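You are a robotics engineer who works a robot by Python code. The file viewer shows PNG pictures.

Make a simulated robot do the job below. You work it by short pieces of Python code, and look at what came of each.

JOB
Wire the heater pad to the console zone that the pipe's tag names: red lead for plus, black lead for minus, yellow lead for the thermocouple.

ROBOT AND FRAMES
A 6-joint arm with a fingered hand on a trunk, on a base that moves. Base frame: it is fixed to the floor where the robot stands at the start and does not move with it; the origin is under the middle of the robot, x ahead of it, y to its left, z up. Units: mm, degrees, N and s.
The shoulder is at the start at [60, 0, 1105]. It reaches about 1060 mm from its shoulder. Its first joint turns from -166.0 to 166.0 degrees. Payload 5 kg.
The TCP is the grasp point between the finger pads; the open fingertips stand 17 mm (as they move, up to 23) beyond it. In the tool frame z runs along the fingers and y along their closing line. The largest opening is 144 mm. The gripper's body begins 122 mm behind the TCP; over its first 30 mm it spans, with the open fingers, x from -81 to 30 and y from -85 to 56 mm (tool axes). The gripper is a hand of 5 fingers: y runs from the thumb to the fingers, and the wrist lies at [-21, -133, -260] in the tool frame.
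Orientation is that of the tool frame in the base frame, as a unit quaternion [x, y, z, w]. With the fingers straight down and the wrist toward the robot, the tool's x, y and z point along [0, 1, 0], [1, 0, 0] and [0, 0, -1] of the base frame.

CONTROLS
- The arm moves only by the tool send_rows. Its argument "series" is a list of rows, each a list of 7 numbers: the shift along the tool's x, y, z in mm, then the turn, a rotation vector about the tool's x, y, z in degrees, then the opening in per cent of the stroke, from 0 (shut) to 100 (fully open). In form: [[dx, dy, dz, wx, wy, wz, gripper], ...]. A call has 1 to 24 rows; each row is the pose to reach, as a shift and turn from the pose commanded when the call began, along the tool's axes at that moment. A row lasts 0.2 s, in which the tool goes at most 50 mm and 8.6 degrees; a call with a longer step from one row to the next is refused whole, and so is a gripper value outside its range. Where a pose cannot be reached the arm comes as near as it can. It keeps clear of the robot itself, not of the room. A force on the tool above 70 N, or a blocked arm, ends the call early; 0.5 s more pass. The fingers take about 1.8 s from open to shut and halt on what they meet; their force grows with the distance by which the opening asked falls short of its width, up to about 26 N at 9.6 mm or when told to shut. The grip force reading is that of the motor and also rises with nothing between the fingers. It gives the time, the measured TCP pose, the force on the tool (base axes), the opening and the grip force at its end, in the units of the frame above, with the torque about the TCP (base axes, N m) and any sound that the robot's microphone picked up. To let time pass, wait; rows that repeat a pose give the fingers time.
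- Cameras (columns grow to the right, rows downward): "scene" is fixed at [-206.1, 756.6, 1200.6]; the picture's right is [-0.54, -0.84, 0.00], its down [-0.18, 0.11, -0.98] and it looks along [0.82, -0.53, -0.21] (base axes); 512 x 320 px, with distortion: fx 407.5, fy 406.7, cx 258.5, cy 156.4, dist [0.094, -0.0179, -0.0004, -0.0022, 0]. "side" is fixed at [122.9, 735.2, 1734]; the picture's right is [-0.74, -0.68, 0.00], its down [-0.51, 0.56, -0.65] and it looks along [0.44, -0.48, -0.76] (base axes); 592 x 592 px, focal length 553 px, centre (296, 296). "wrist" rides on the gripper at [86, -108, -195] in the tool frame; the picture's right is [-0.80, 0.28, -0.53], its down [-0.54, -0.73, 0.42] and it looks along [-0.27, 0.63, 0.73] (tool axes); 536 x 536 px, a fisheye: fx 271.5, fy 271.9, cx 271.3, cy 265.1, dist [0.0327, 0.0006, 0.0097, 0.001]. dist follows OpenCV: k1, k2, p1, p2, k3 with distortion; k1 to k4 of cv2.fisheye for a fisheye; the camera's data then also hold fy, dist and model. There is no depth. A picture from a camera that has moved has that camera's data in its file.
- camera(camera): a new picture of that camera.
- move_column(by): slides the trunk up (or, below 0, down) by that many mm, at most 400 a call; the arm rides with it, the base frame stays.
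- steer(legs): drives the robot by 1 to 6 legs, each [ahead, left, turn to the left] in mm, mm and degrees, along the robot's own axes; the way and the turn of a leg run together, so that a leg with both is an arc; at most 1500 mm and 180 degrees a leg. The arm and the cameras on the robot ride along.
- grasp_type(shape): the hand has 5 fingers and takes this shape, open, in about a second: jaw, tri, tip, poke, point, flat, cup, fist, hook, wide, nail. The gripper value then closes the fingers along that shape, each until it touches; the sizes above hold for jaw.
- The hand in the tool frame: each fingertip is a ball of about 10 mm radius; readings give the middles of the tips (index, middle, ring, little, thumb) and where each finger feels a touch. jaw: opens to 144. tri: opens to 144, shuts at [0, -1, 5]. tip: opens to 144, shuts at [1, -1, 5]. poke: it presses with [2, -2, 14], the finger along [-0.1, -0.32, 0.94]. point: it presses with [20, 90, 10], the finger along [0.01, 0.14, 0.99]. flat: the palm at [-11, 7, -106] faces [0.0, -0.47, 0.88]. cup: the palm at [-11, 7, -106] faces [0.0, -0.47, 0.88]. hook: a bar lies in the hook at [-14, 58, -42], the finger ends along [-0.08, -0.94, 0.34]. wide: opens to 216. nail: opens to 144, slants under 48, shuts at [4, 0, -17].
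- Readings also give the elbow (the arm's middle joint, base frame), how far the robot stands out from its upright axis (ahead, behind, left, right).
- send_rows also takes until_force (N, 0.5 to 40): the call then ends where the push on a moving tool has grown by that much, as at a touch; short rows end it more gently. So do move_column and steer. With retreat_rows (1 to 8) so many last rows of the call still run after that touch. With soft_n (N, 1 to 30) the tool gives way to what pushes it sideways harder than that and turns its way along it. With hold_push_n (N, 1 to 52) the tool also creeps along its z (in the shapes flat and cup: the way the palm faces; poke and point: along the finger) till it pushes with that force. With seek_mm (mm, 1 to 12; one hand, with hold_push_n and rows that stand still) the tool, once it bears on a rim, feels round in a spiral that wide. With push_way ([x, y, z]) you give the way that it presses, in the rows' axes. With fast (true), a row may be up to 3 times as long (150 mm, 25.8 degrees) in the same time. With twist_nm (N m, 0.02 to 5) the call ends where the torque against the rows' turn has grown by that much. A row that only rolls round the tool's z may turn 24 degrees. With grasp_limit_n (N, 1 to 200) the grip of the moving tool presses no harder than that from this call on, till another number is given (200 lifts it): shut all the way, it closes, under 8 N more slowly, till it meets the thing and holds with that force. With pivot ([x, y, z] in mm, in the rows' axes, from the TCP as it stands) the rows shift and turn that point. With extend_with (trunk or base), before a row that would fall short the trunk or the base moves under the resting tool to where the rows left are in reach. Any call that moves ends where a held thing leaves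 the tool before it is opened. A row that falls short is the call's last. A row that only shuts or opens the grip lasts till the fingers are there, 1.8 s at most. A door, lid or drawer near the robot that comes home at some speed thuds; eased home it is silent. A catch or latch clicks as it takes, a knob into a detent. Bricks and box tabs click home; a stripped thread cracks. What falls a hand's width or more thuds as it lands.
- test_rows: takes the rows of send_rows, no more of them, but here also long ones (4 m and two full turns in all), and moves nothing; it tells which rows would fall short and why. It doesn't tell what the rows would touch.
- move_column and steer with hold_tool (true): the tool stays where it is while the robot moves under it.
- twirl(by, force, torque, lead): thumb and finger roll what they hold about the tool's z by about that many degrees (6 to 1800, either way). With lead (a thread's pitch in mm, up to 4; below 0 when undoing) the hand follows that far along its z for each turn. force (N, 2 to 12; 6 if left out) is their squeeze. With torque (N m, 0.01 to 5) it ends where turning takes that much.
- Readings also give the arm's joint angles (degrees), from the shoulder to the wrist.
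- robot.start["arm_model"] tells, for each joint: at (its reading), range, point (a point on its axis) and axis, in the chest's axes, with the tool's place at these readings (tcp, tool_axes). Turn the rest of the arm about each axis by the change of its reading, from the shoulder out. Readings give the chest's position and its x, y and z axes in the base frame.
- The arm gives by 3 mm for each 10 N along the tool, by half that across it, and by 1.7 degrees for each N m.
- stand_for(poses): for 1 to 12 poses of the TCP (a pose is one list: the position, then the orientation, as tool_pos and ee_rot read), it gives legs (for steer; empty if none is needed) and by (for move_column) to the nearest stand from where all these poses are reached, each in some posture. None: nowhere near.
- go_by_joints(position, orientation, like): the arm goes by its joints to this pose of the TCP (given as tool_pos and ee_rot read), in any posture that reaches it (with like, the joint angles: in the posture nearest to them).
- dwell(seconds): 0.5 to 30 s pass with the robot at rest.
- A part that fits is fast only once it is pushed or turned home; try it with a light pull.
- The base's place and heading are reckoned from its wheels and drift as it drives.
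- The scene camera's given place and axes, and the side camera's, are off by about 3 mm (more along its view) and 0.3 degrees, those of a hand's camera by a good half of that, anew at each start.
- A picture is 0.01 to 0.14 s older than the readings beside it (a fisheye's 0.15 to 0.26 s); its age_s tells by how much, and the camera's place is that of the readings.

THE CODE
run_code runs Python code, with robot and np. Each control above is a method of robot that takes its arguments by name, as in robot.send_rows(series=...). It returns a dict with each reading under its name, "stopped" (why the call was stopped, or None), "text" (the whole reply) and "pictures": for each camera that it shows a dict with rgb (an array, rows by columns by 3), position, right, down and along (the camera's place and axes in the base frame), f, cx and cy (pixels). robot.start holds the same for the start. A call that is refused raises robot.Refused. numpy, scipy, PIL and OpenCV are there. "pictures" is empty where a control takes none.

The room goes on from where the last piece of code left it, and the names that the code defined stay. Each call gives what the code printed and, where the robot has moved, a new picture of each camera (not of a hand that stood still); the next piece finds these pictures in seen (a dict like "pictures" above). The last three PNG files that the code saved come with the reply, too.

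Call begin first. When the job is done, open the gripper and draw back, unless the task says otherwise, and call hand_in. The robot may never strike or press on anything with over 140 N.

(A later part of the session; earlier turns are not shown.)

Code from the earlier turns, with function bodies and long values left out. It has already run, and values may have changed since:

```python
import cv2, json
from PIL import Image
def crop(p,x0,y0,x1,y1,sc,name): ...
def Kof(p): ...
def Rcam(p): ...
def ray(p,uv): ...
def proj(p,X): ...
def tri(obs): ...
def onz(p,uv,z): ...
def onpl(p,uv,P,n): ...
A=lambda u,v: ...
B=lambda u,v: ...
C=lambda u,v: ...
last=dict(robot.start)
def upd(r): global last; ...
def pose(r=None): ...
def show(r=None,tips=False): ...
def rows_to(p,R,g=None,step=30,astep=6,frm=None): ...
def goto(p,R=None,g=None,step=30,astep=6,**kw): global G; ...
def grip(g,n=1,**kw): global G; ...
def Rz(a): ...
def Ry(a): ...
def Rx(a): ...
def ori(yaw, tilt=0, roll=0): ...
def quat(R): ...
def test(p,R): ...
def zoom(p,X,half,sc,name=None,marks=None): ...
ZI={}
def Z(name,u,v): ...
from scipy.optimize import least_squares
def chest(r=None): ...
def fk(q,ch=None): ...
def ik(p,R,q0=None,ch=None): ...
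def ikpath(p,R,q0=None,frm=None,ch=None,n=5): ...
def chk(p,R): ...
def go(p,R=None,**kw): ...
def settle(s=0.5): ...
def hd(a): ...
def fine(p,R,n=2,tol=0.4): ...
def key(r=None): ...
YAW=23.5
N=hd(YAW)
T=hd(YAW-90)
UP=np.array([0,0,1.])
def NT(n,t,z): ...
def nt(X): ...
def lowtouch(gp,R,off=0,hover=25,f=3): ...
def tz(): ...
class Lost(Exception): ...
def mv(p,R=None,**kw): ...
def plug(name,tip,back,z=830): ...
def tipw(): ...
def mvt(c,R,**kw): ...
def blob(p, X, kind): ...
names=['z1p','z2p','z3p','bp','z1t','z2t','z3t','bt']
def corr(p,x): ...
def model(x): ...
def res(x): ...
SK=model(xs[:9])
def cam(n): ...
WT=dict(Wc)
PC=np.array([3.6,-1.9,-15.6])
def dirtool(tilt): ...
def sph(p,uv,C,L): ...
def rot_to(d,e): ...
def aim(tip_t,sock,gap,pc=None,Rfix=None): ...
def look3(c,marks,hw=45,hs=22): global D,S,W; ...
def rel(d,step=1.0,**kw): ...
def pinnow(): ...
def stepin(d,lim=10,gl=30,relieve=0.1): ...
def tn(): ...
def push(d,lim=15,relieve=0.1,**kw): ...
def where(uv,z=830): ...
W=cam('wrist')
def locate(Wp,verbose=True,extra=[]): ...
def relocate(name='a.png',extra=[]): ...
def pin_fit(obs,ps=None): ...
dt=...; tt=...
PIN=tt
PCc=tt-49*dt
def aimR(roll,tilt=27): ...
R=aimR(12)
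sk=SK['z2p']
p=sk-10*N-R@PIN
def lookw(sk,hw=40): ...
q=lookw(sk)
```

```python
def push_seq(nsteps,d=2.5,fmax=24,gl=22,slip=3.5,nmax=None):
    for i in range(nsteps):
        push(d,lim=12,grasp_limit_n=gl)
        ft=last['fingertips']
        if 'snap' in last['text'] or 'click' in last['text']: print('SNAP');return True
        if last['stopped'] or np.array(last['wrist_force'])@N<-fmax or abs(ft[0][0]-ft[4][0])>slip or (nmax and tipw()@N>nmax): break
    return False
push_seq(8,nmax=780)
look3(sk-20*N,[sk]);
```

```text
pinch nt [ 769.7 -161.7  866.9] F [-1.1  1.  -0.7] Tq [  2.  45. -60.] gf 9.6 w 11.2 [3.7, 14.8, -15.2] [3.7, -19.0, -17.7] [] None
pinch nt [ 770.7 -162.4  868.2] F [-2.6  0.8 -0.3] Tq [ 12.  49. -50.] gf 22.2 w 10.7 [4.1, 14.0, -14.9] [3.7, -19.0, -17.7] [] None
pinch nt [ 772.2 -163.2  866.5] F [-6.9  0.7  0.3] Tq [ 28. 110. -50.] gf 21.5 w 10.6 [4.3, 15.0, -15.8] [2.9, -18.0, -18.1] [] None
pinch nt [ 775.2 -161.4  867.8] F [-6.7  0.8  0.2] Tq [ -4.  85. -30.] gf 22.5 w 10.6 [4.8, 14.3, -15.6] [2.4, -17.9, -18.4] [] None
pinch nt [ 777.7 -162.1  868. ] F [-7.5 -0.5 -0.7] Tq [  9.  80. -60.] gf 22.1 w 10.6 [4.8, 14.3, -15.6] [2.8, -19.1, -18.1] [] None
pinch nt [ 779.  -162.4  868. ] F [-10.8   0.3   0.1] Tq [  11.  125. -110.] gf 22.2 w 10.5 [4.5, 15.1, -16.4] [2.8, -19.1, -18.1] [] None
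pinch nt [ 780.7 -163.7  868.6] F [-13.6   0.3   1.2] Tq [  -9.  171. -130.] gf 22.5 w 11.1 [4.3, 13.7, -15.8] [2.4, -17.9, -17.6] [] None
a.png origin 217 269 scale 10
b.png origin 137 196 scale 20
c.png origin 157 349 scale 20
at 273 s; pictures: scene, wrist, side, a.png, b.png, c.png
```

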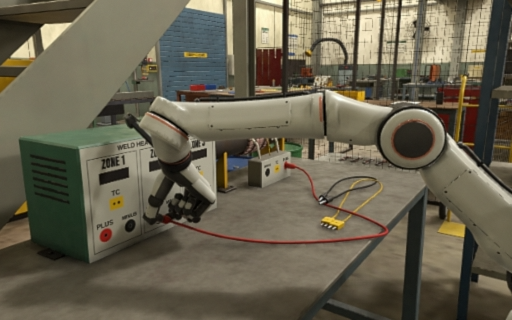

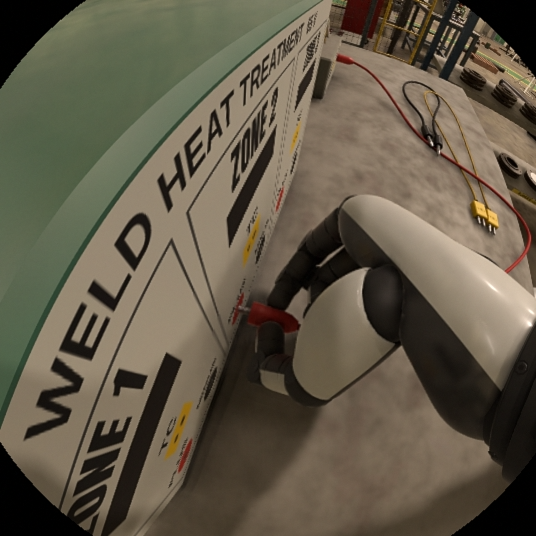

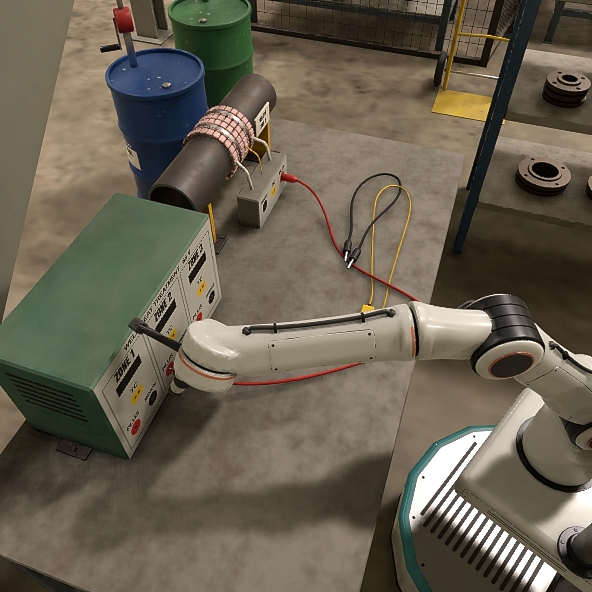

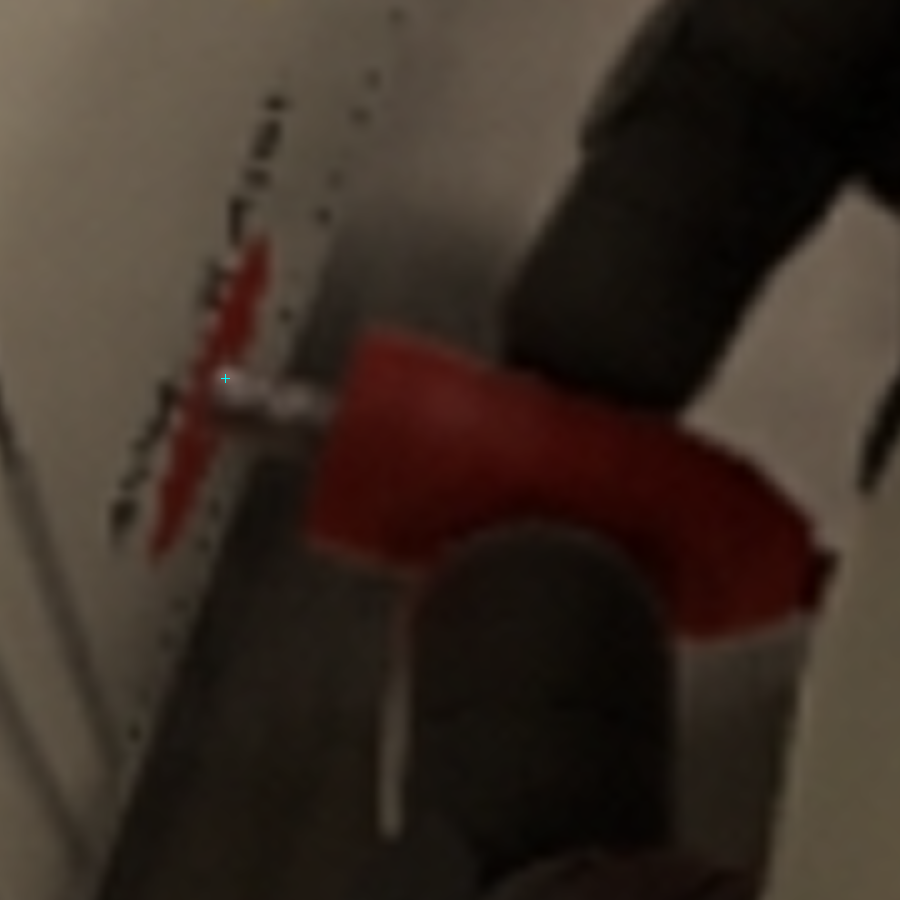

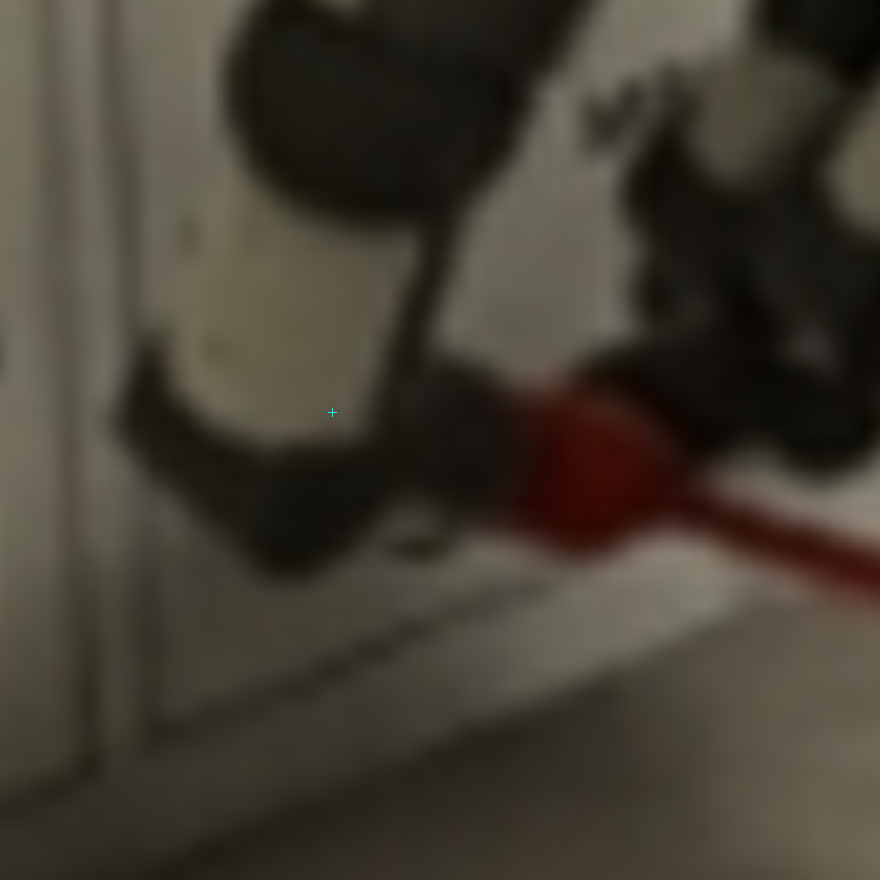

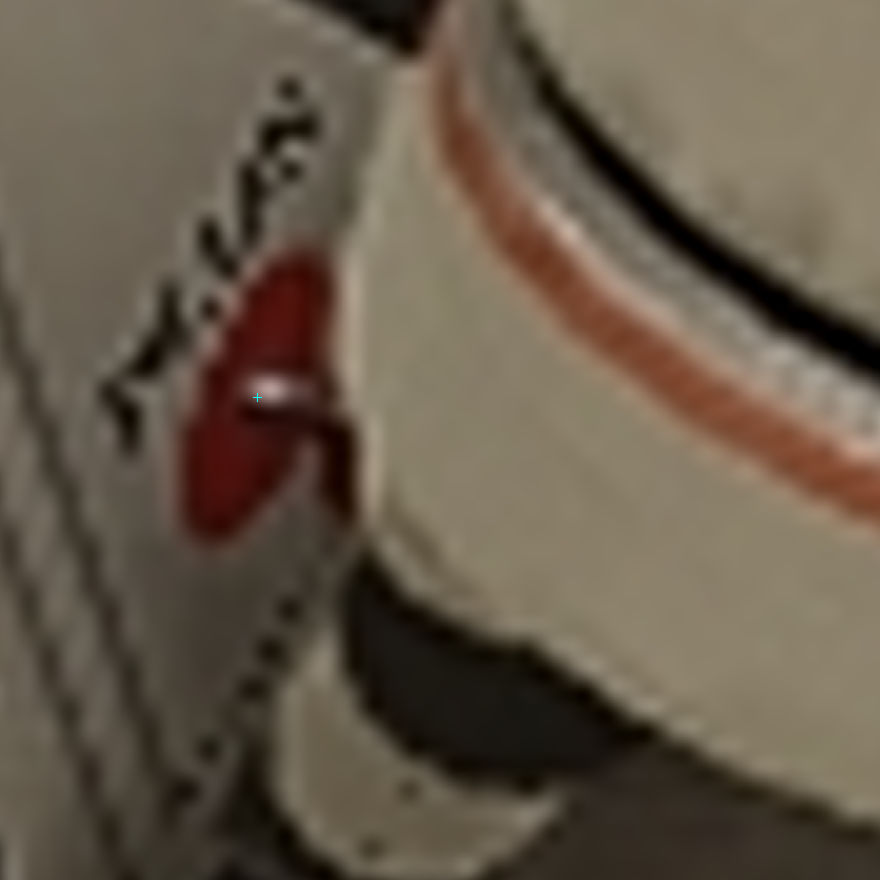

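```python
ok=push_seq(8,nmax=793,slip=4.5)
look3(sk-20*N,[sk]);key()
```

```text
pinch nt [ 781.7 -163.3  867.8] F [-16.5   2.    0.7] Tq [  21.  227. -100.] gf 21.7 w 11.4 [4.3, 13.7, -15.8] [1.6, -18.5, -19.0] [] None
pinch nt [ 785.5 -163.7  868.1] F [-13.2   0.    0.7] Tq [  22.  151. -100.] gf 22.0 w 11.4 [4.3, 13.7, -15.8] [1.6, -18.5, -19.0] [] None
pinch nt [ 789.4 -162.5  867.8] F [-12.1  -0.   -0.2] Tq [  6. 188. -60.] gf 21.7 w 11.4 [4.3, 13.7, -15.8] [3.1, -18.8, -18.0] [] None
pinch nt [ 792.3 -163.6  867.2] F [-11.9  -0.2  -0.8] Tq [ -1. 152. -50.] gf 22.0 w 11.7 [4.3, 13.7, -15.8] [3.1, -18.8, -18.0] ['heard: snap'] None
SNAP
a.png origin 230 273 scale 10
b.png origin 137 196 scale 20
c.png origin 157 349 scale 20
t 277.0 pos [663.9, 470.2, 850.6] F [-11.0, -4.6, -0.8] T [0.06, -0.14, -0.05] w 11.7 gf 22.0 tips [4.3, 13.7, -15.8] [3.1, -18.8, -18.0] touch [[2.6, 7.9, -14.0], None, None, None, [1.9, -9.8, -17.1]] stop None
at 277 s; pictures: scene, wrist, side, a.png, b.png, c.png
```

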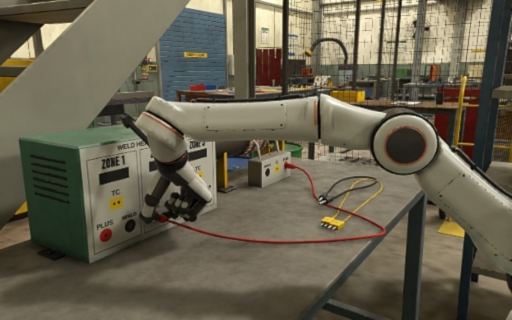

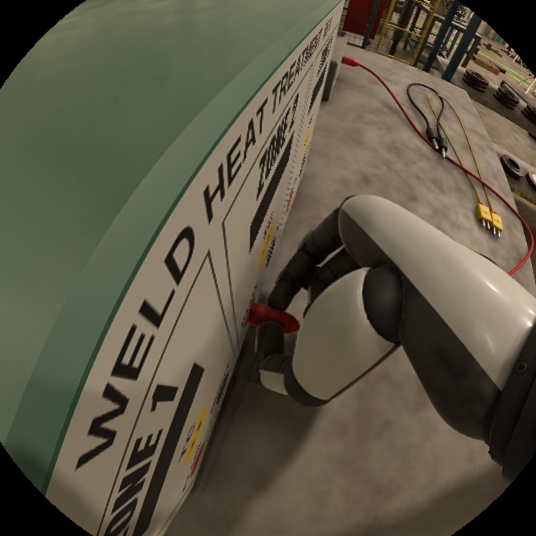

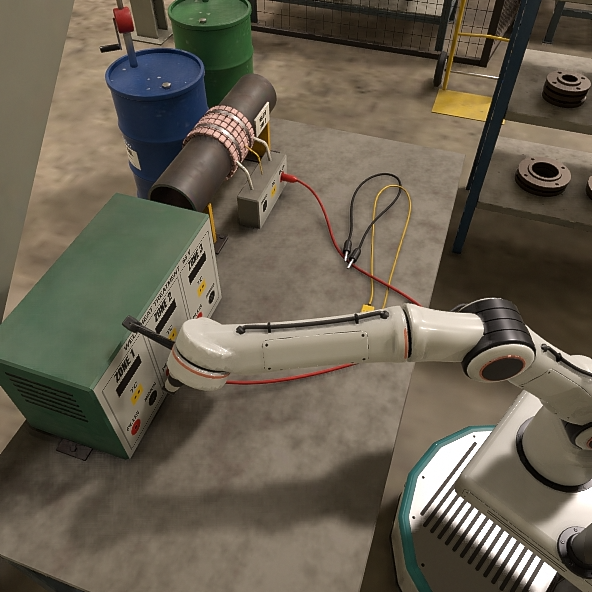

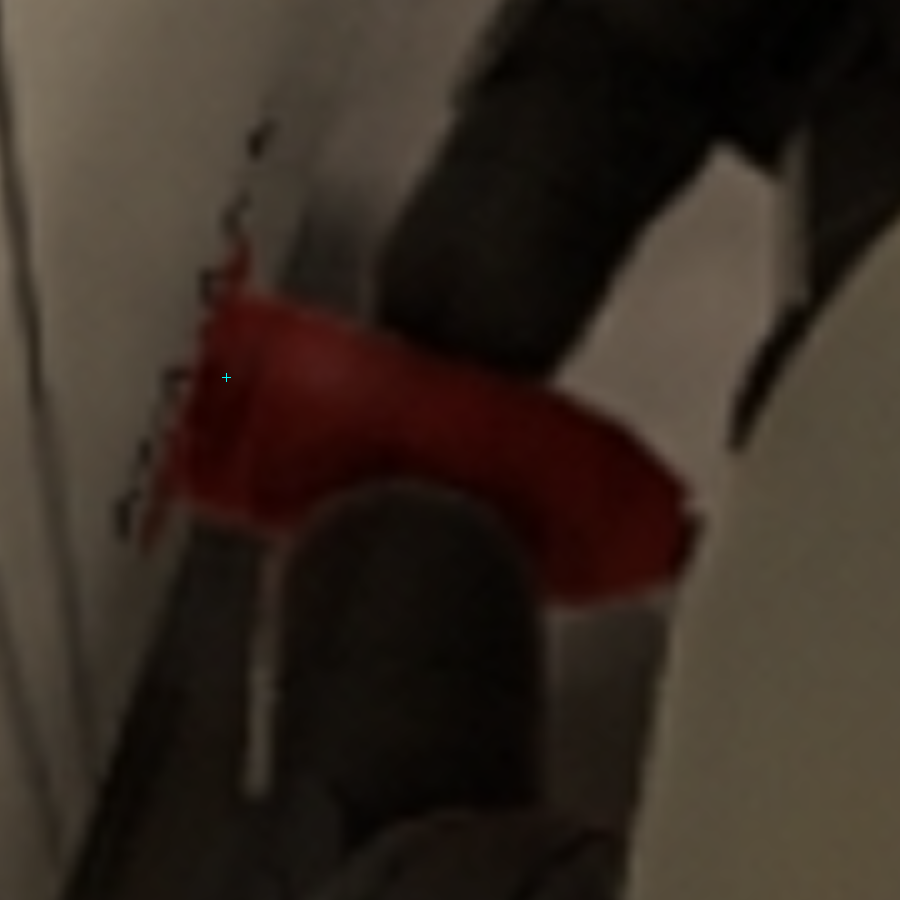

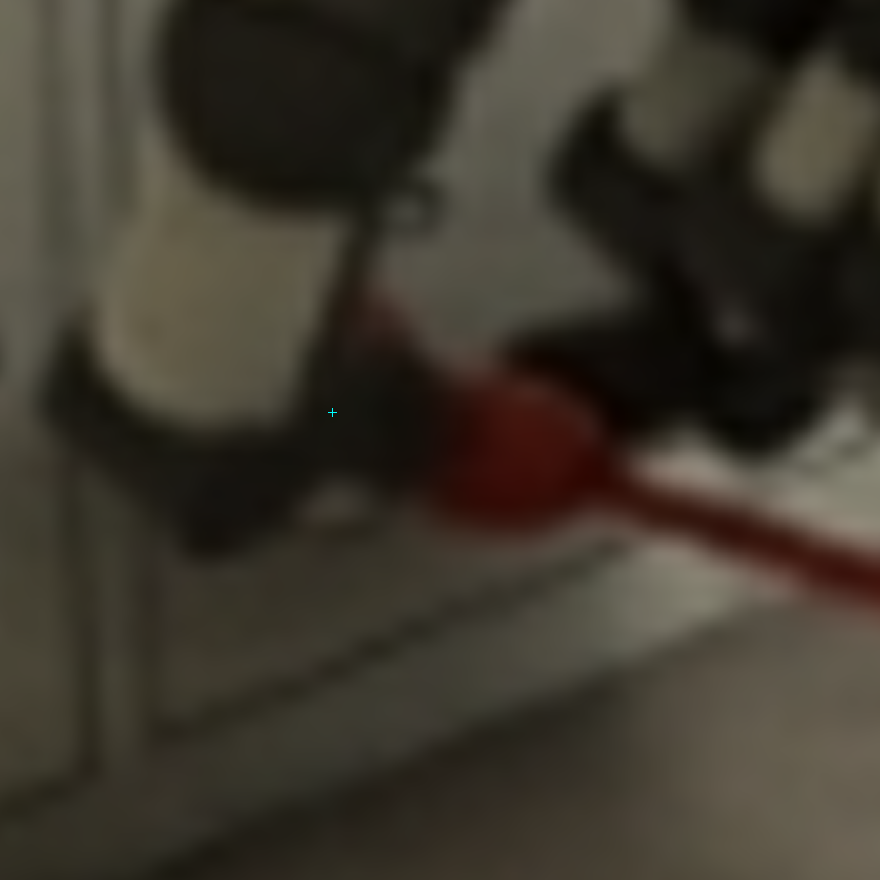

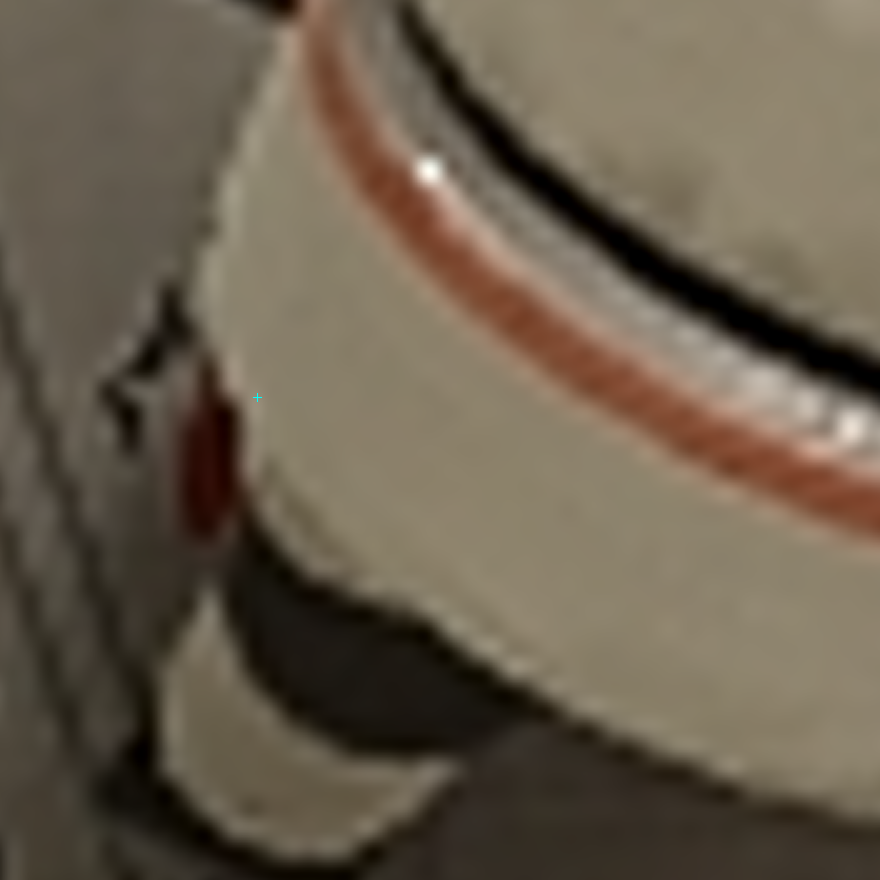

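```python
push(2);push(1.5)
rel(-6*N,step=1.5);tn()
grip(22,2);tn()
rel(-25*N+35*UP,step=5)
mvt(NT(690,-120,930),ori(50,27),step=15,astep=4);settle()
look3(sk-20*N,[sk,sk-42*N]);
```

```text
pinch nt [ 792.7 -163.7  867.6] F [-15.7   1.5  -1.6] Tq [-28. 239. -30.] gf 22.5 w 11.8 [4.3, 13.7, -15.8] [2.6, -17.4, -19.7] [] None
pinch nt [ 793.8 -163.2  868.6] F [-16.5   0.5   1.4] Tq [  34.  222. -200.] gf 22.7 w 11.4 [4.3, 13.7, -15.8] [1.4, -18.5, -18.9] [] None
pinch nt [ 793.3 -163.3  867.2] F [-3.  -1.9  1.7] Tq [-51.  43. -60.] gf 21.7 w 11.1 [4.3, 13.7, -15.8] [2.0, -17.7, -18.0] [] None
pinch nt [ 793.  -161.1  867.5] F [0.5 0.6 0.6] Tq [31.  3. 10.] gf 0.0 w 32.0 [3.4, 26.0, -15.8] [3.0, -26.4, -18.8] [] None
a.png origin 126 263 scale 10
b.png origin 137 196 scale 20
c.png origin 157 349 scale 20
at 286 s; pictures: scene, wrist, side, a.png, b.png, c.png
```

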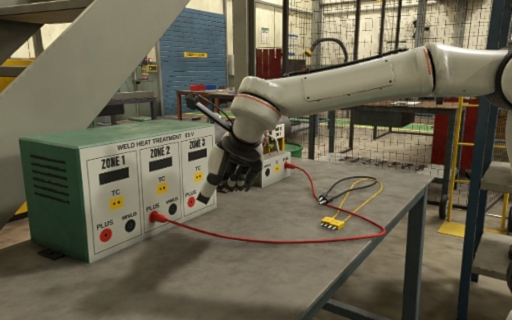

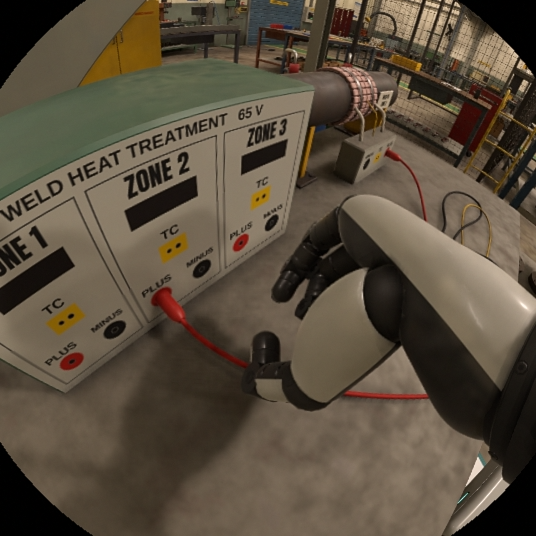

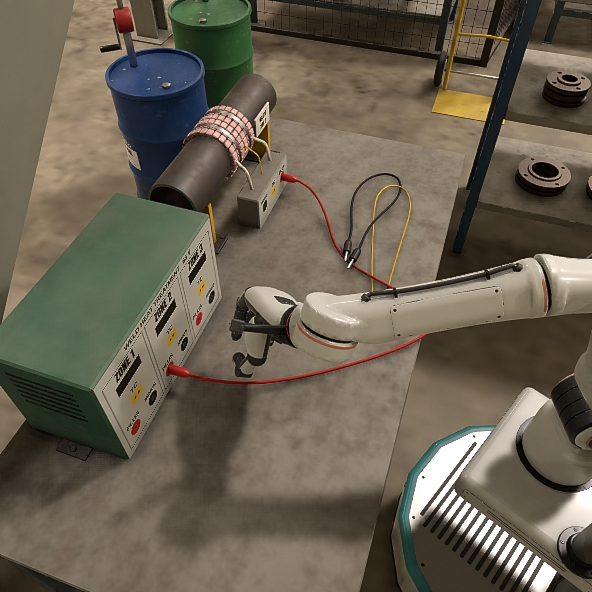

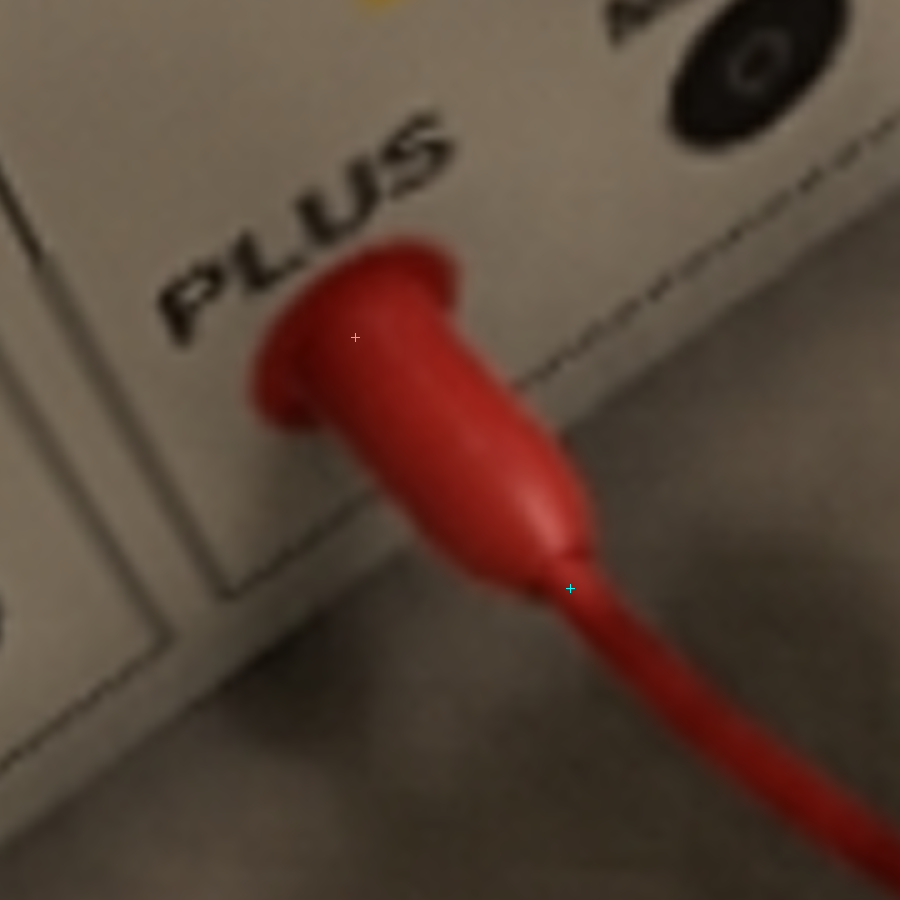

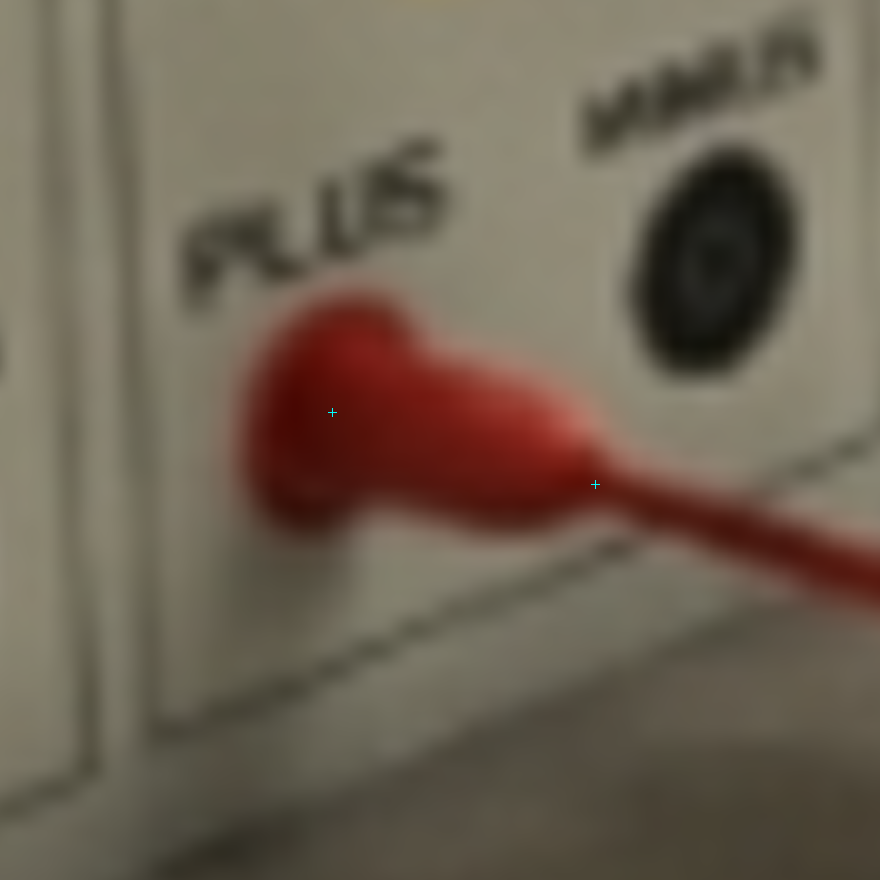

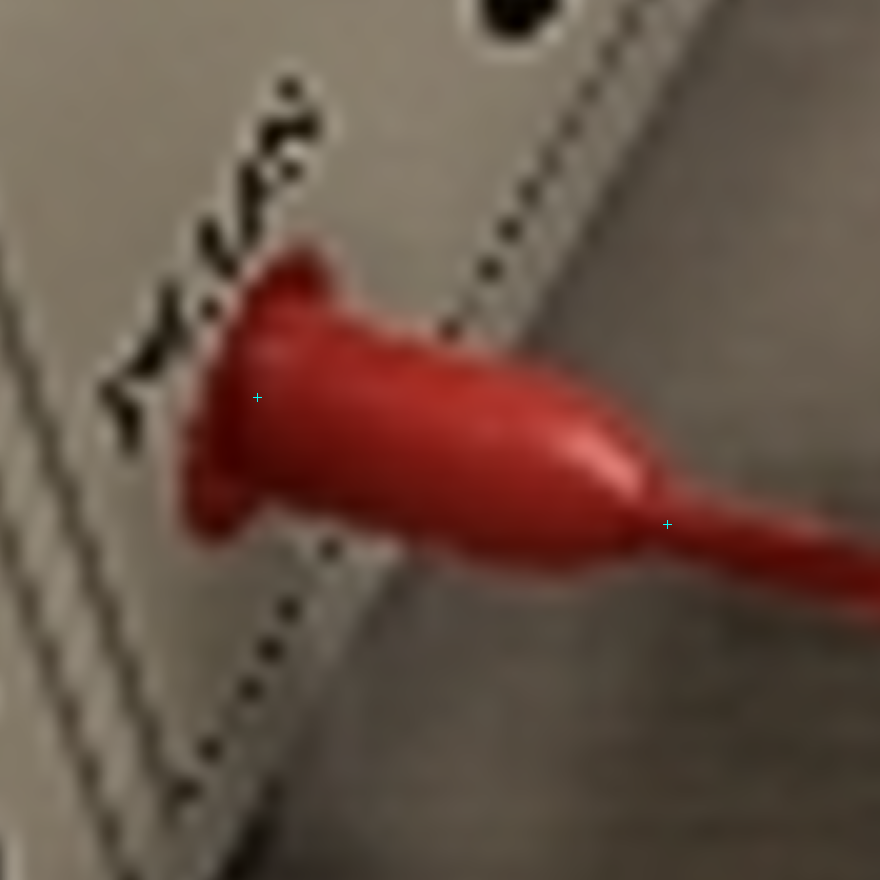

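```python
print(nt(where((348,252))),nt(where((353,258))),nt(where((373,317))))
mvt(NT(660,150,950),ori(100,20),step=25,astep=5)
mvt(NT(650,340,905),ori(113,15),step=20,astep=5);settle();print(last['joint angles'])
c=where((349,256));look3(c,[],75,30)
```

```text
[584.7 274.1 830. ] [568.8 259.1 830. ] [484.2 106.7 830. ]
[17.4, 27.4, 0.0, 67.6, 13.7, 79.1, -66.8]
a.png origin 78 298 scale 6
b.png origin 293 169 scale 15
c.png origin 319 226 scale 15
at 293 s; pictures: scene, wrist, side, a.png, b.png, c.png
```

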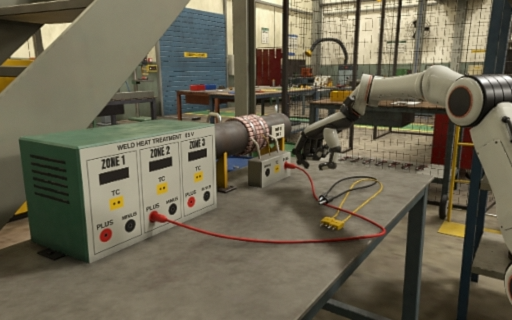

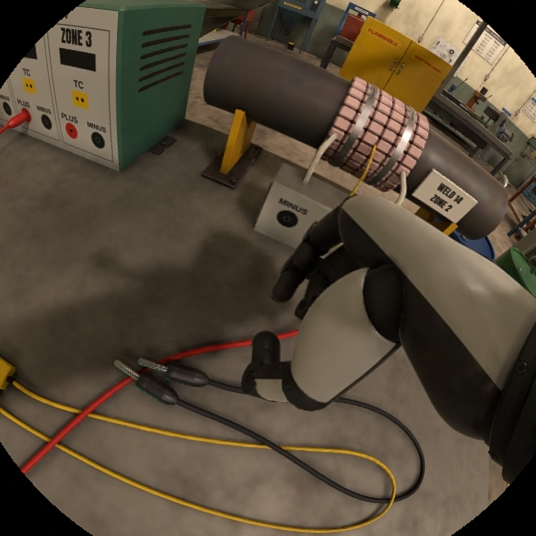

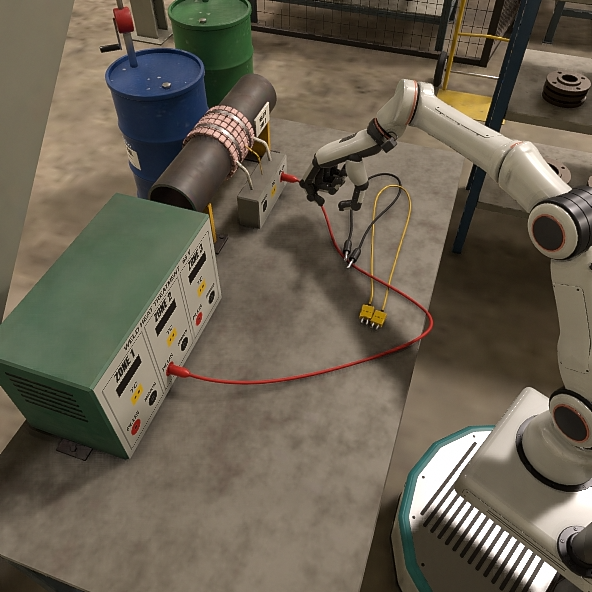

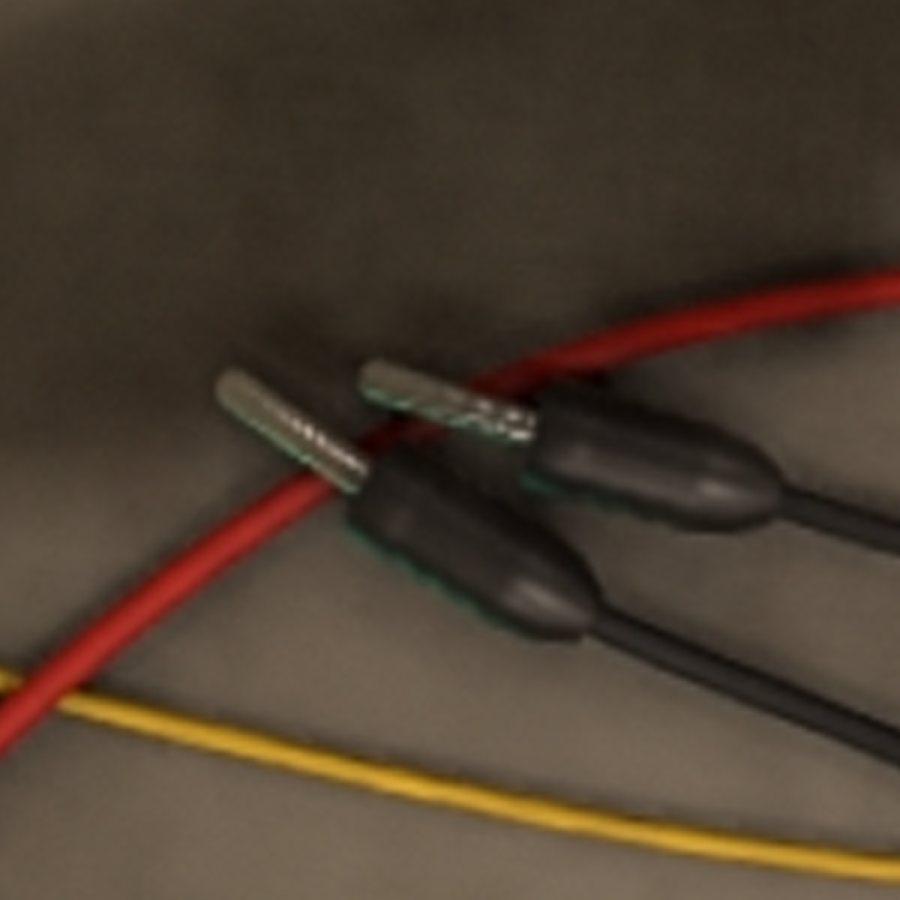

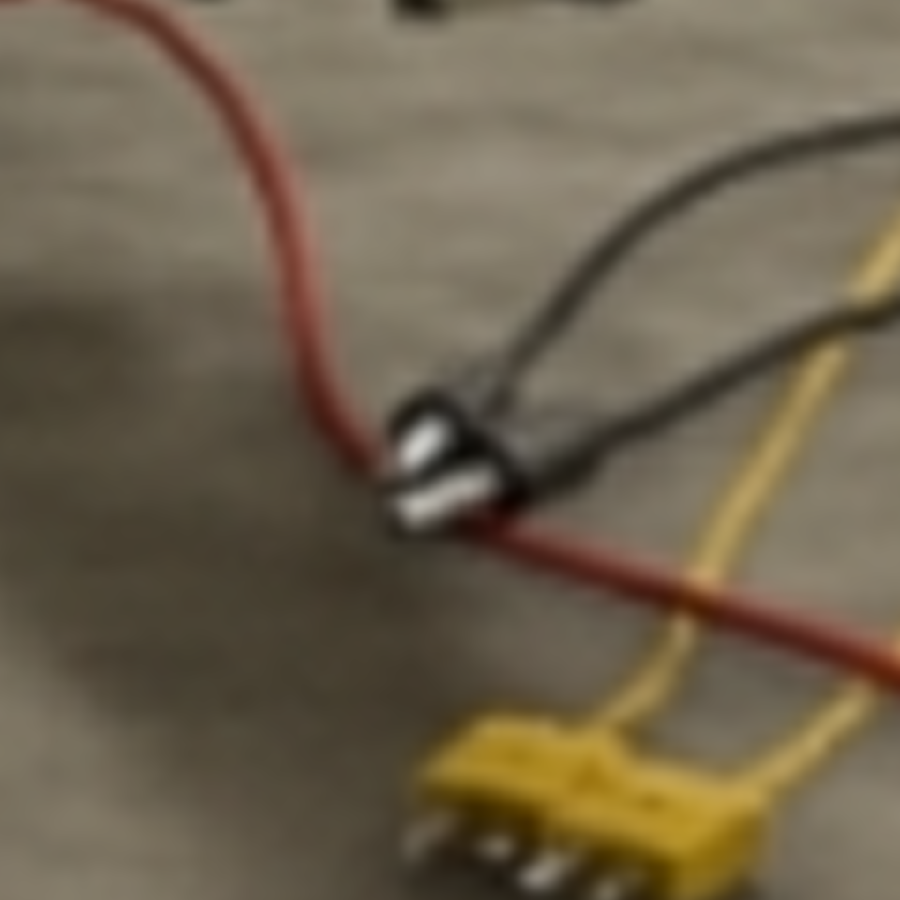

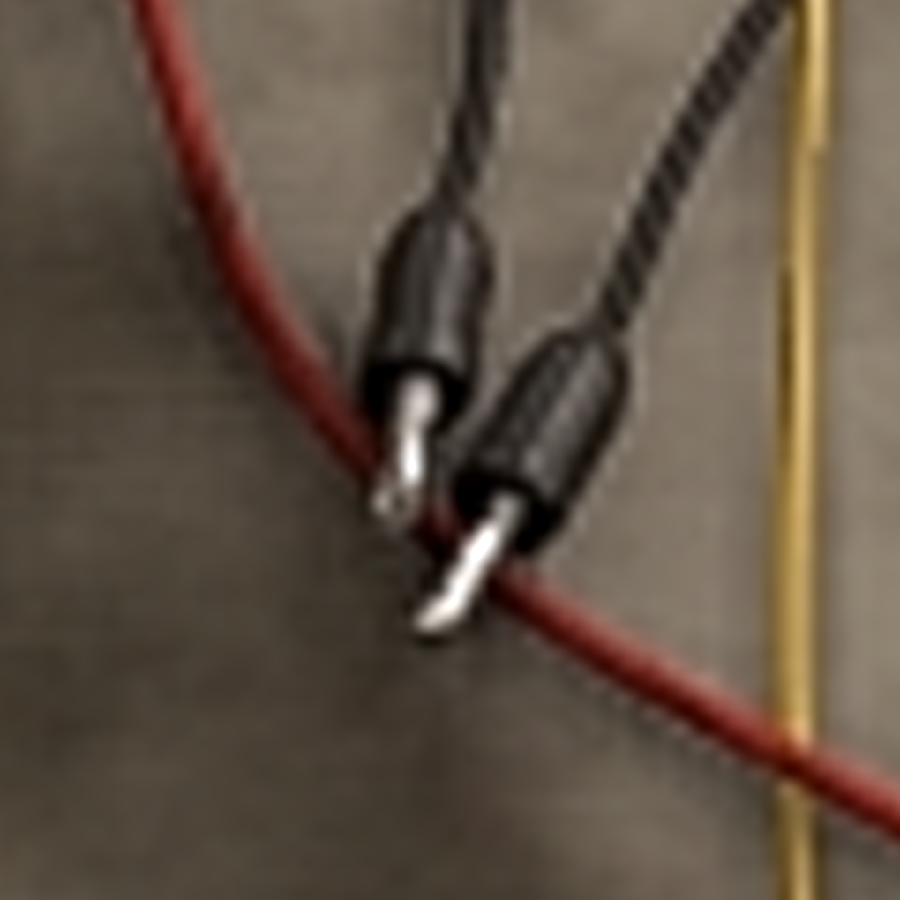

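```python
mvt(NT(600,480,1000),ori(100,0),step=20,astep=5);settle();print(last['joint angles'])
W=cam('wrist');S=cam('scene');D=cam('side')
def topview(p,z=823,n0=330,n1=850,t0=-350,t1=650,sc=1.4,name='a.png'):
    ts=np.arange(t0,t1,1/sc);ns=np.arange(n1,n0,-1/sc);tt_,nn=np.meshgrid(ts,ns)
    Pw=nn.reshape(-1,1)*N+tt_.reshape(-1,1)*T+z*UP
    uv=proj(p,Pw)
    im=cv2.remap(p['rgb'],uv[:,0].reshape(nn.shape).astype('f4'),uv[:,1].reshape(nn.shape).astype('f4'),cv2.INTER_CUBIC)
    g=100 if t1-t0>400 else 20
    for t_ in range(int(np.ceil(t0/g)*g),t1,g):
        x=int((t_-t0)*sc);cv2.line(im,(x,0),(x,8),(0,255,255),1);cv2.putText(im,str(t_),(x+2,20),0,0.4,(0,255,255),1)
    for n_ in range(int(np.ceil(n0/g)*g),n1,g):
        y=int((n1-n_)*sc);cv2.line(im,(0,y),(8,y),(0,255,255),1);cv2.putText(im,str(n_),(10,y+4),0,0.4,(0,255,255),1)
        for t_ in range(int(np.ceil(t0/g)*g),t1,g): cv2.circle(im,(int((t_-t0)*sc),y),1,(0,255,255),-1)
    Image.fromarray(im).save(name);TV[name]=(n1,t0,sc,z)
TV={}
def tv(name,u,v):
    n1,t0,sc,z=TV[name];return NT(n1-v/sc,t0+u/sc,z)
topview(D);zoom(S,NT(700,400,840),35,13,'b.png');zoom(D,NT(700,400,840),50,9,'c.png');
```

```text
[24.2, 30.0, 0.0, 48.5, -3.0, 83.7, -59.9]
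b.png origin 272 144 scale 13
c.png origin 267 154 scale 9
at 296 s; pictures: scene, wrist, side, a.png, b.png, c.png
```

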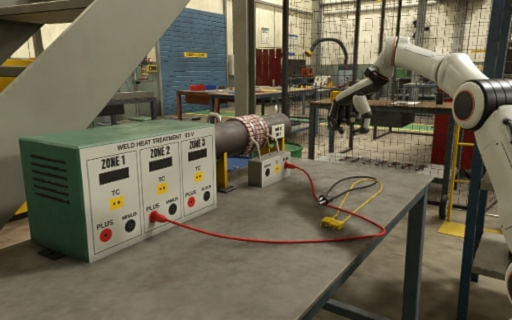

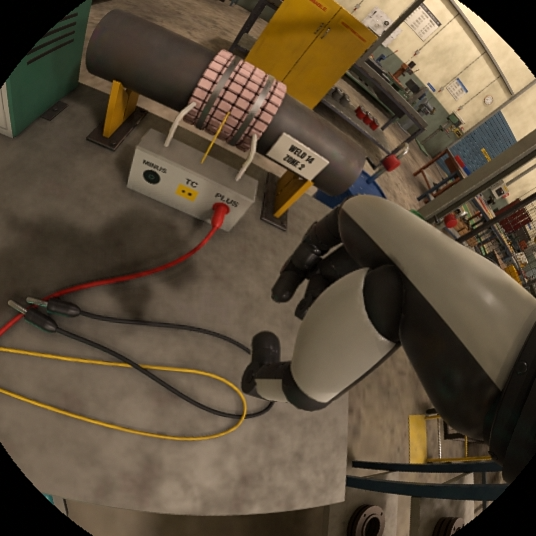

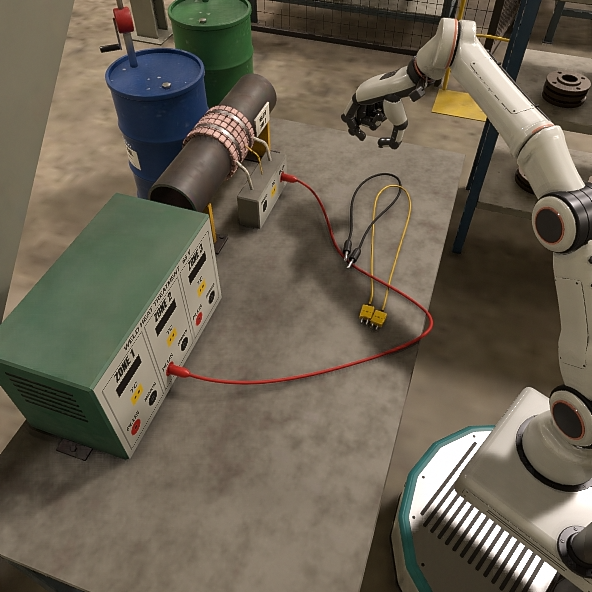

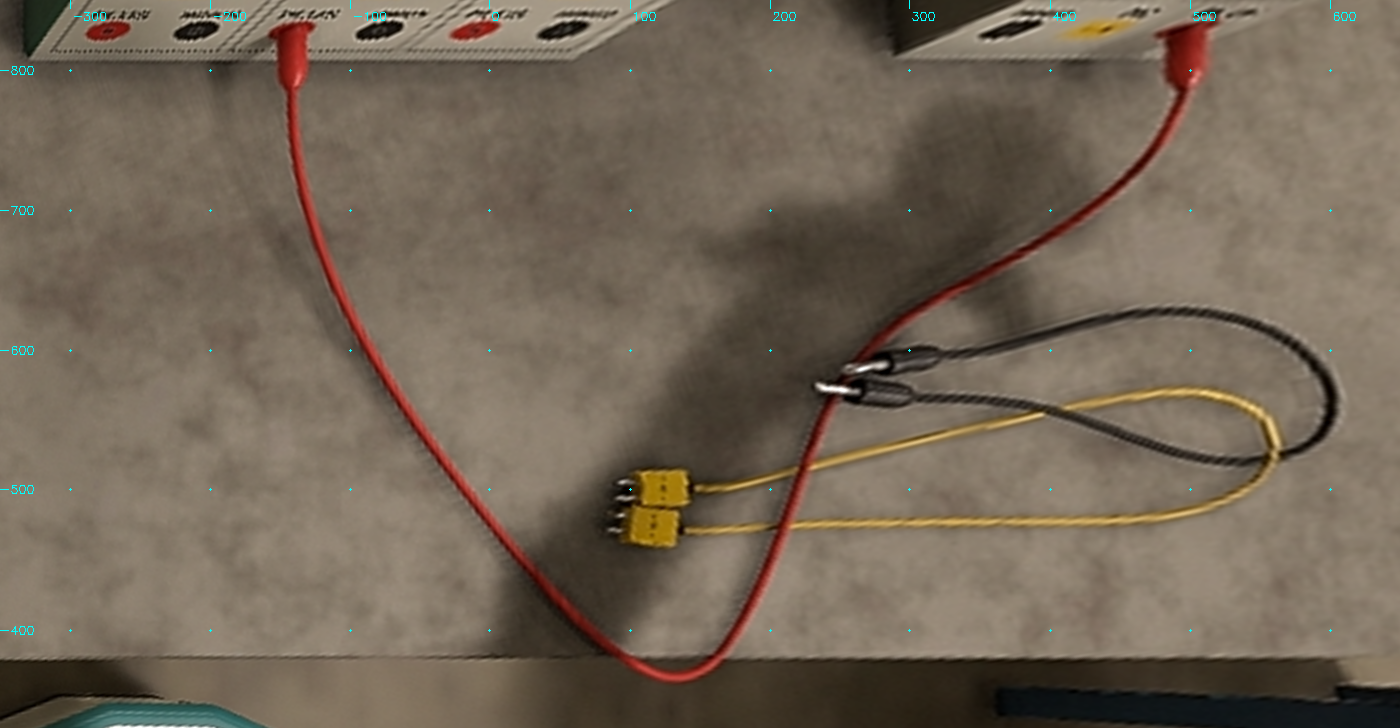

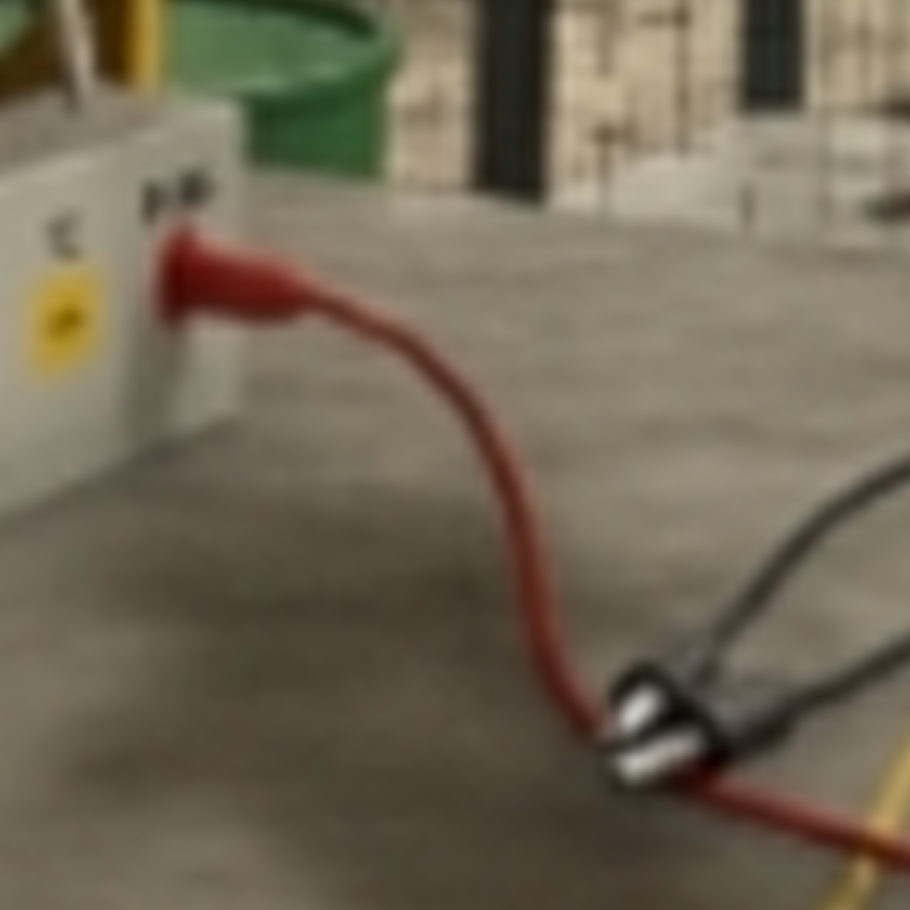

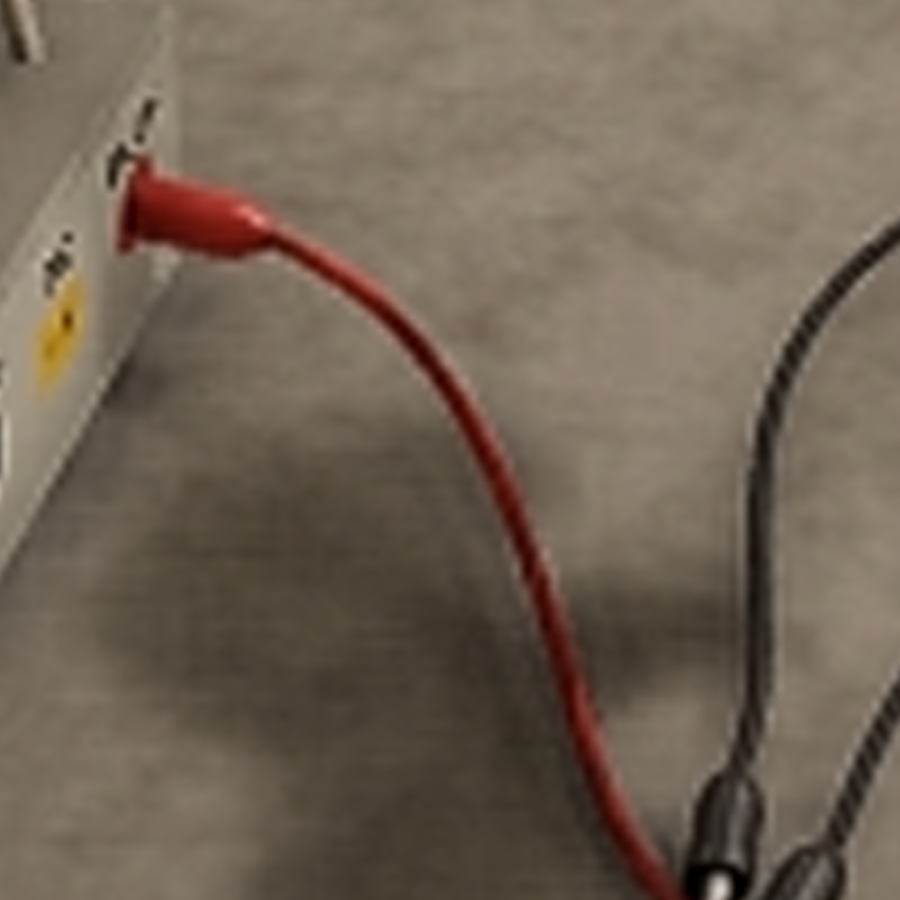

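```python
def redness(p):
    im=p['rgb'].astype('f4');return cv2.GaussianBlur((im[...,0]-im[...,1])/(im.sum(2)+30),(0,0),0.7)
def cord3d(n_,t0,t1,ps):
    ts=np.arange(t0,t1,0.5);zs=np.arange(820,875,0.5);tt_,zz=np.meshgrid(ts,zs)
    Pw=n_*N+tt_.reshape(-1,1)*T+zz.reshape(-1,1)*UP;sc=np.ones(tt_.shape)
    for p in ps:
        uv=proj(p,Pw);sc*=np.clip(cv2.remap(redness(p),uv[:,0].reshape(tt_.shape).astype('f4'),uv[:,1].reshape(tt_.shape).astype('f4'),cv2.INTER_LINEAR)-0.05,0,1)
    i=np.unravel_index(sc.argmax(),sc.shape);return np.array([n_,tt_[i],zz[i]])
for n_ in range(760,420,-30): print(cord3d(n_,-190,90,[S,D]))
```

```text
[ 760.  -166.   866.5]
[ 730.  -161.5  862. ]
[ 700.  -149.5  853. ]
[ 670. -137.  846.]
[ 640.  -120.5  840. ]
[ 610.  -100.   832.5]
[580.  -79.  827.5]
[550.  -57.5 824.5]
[520.  -34.5 823.5]
[490.  -12.5 825. ]
[460.  11. 824.]
[430.   37.5 826.5]
at 296 s; pictures: none, as the robot has not moved
```

```python
mvt(NT(620,150,980),ori(80,10),step=30,astep=5)
R=ori(53,15)
mvt(NT(665,-134,900),R,step=25,astep=5)
mvt(NT(665,-134,835),R,step=4,until_force=3);key()
grip(0,3,grasp_limit_n=5);key()
mvt(NT(655,-128,865),R,step=4,until_force=4);key()
look3(tipw(),[],60,40)
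```

```text
t 306.2 pos [558.5, 387.4, 817.6] F [0.3, 0.1, 0.9] T [-0.01, 0.0, -0.02] w 31.9 gf 0.0 tips [3.4, 26.0, -15.8] [3.0, -26.4, -18.8] touch None stop None 
t 308.5 pos [558.6, 387.4, 817.7] F [0.8, -0.5, -0.6] T [0.0, 0.0, -0.02] w 0.0 gf 5.1 tips [5.7, 4.3, -16.3] [2.6, -7.1, -18.1] touch None stop None 
t 310.9 pos [551.7, 378.6, 846.2] F [-0.4, 0.3, 0.0] T [0.01, 0.04, -0.02] w 0.0 gf 5.1 tips [5.7, 4.3, -16.3] [2.6, -7.1, -18.1] touch None stop None 
a.png origin 212 257 scale 7
b.png origin 175 185 scale 11
c.png origin 214 336 scale 11
at 311 s; pictures: scene, wrist, side, a.png, b.png, c.png
```

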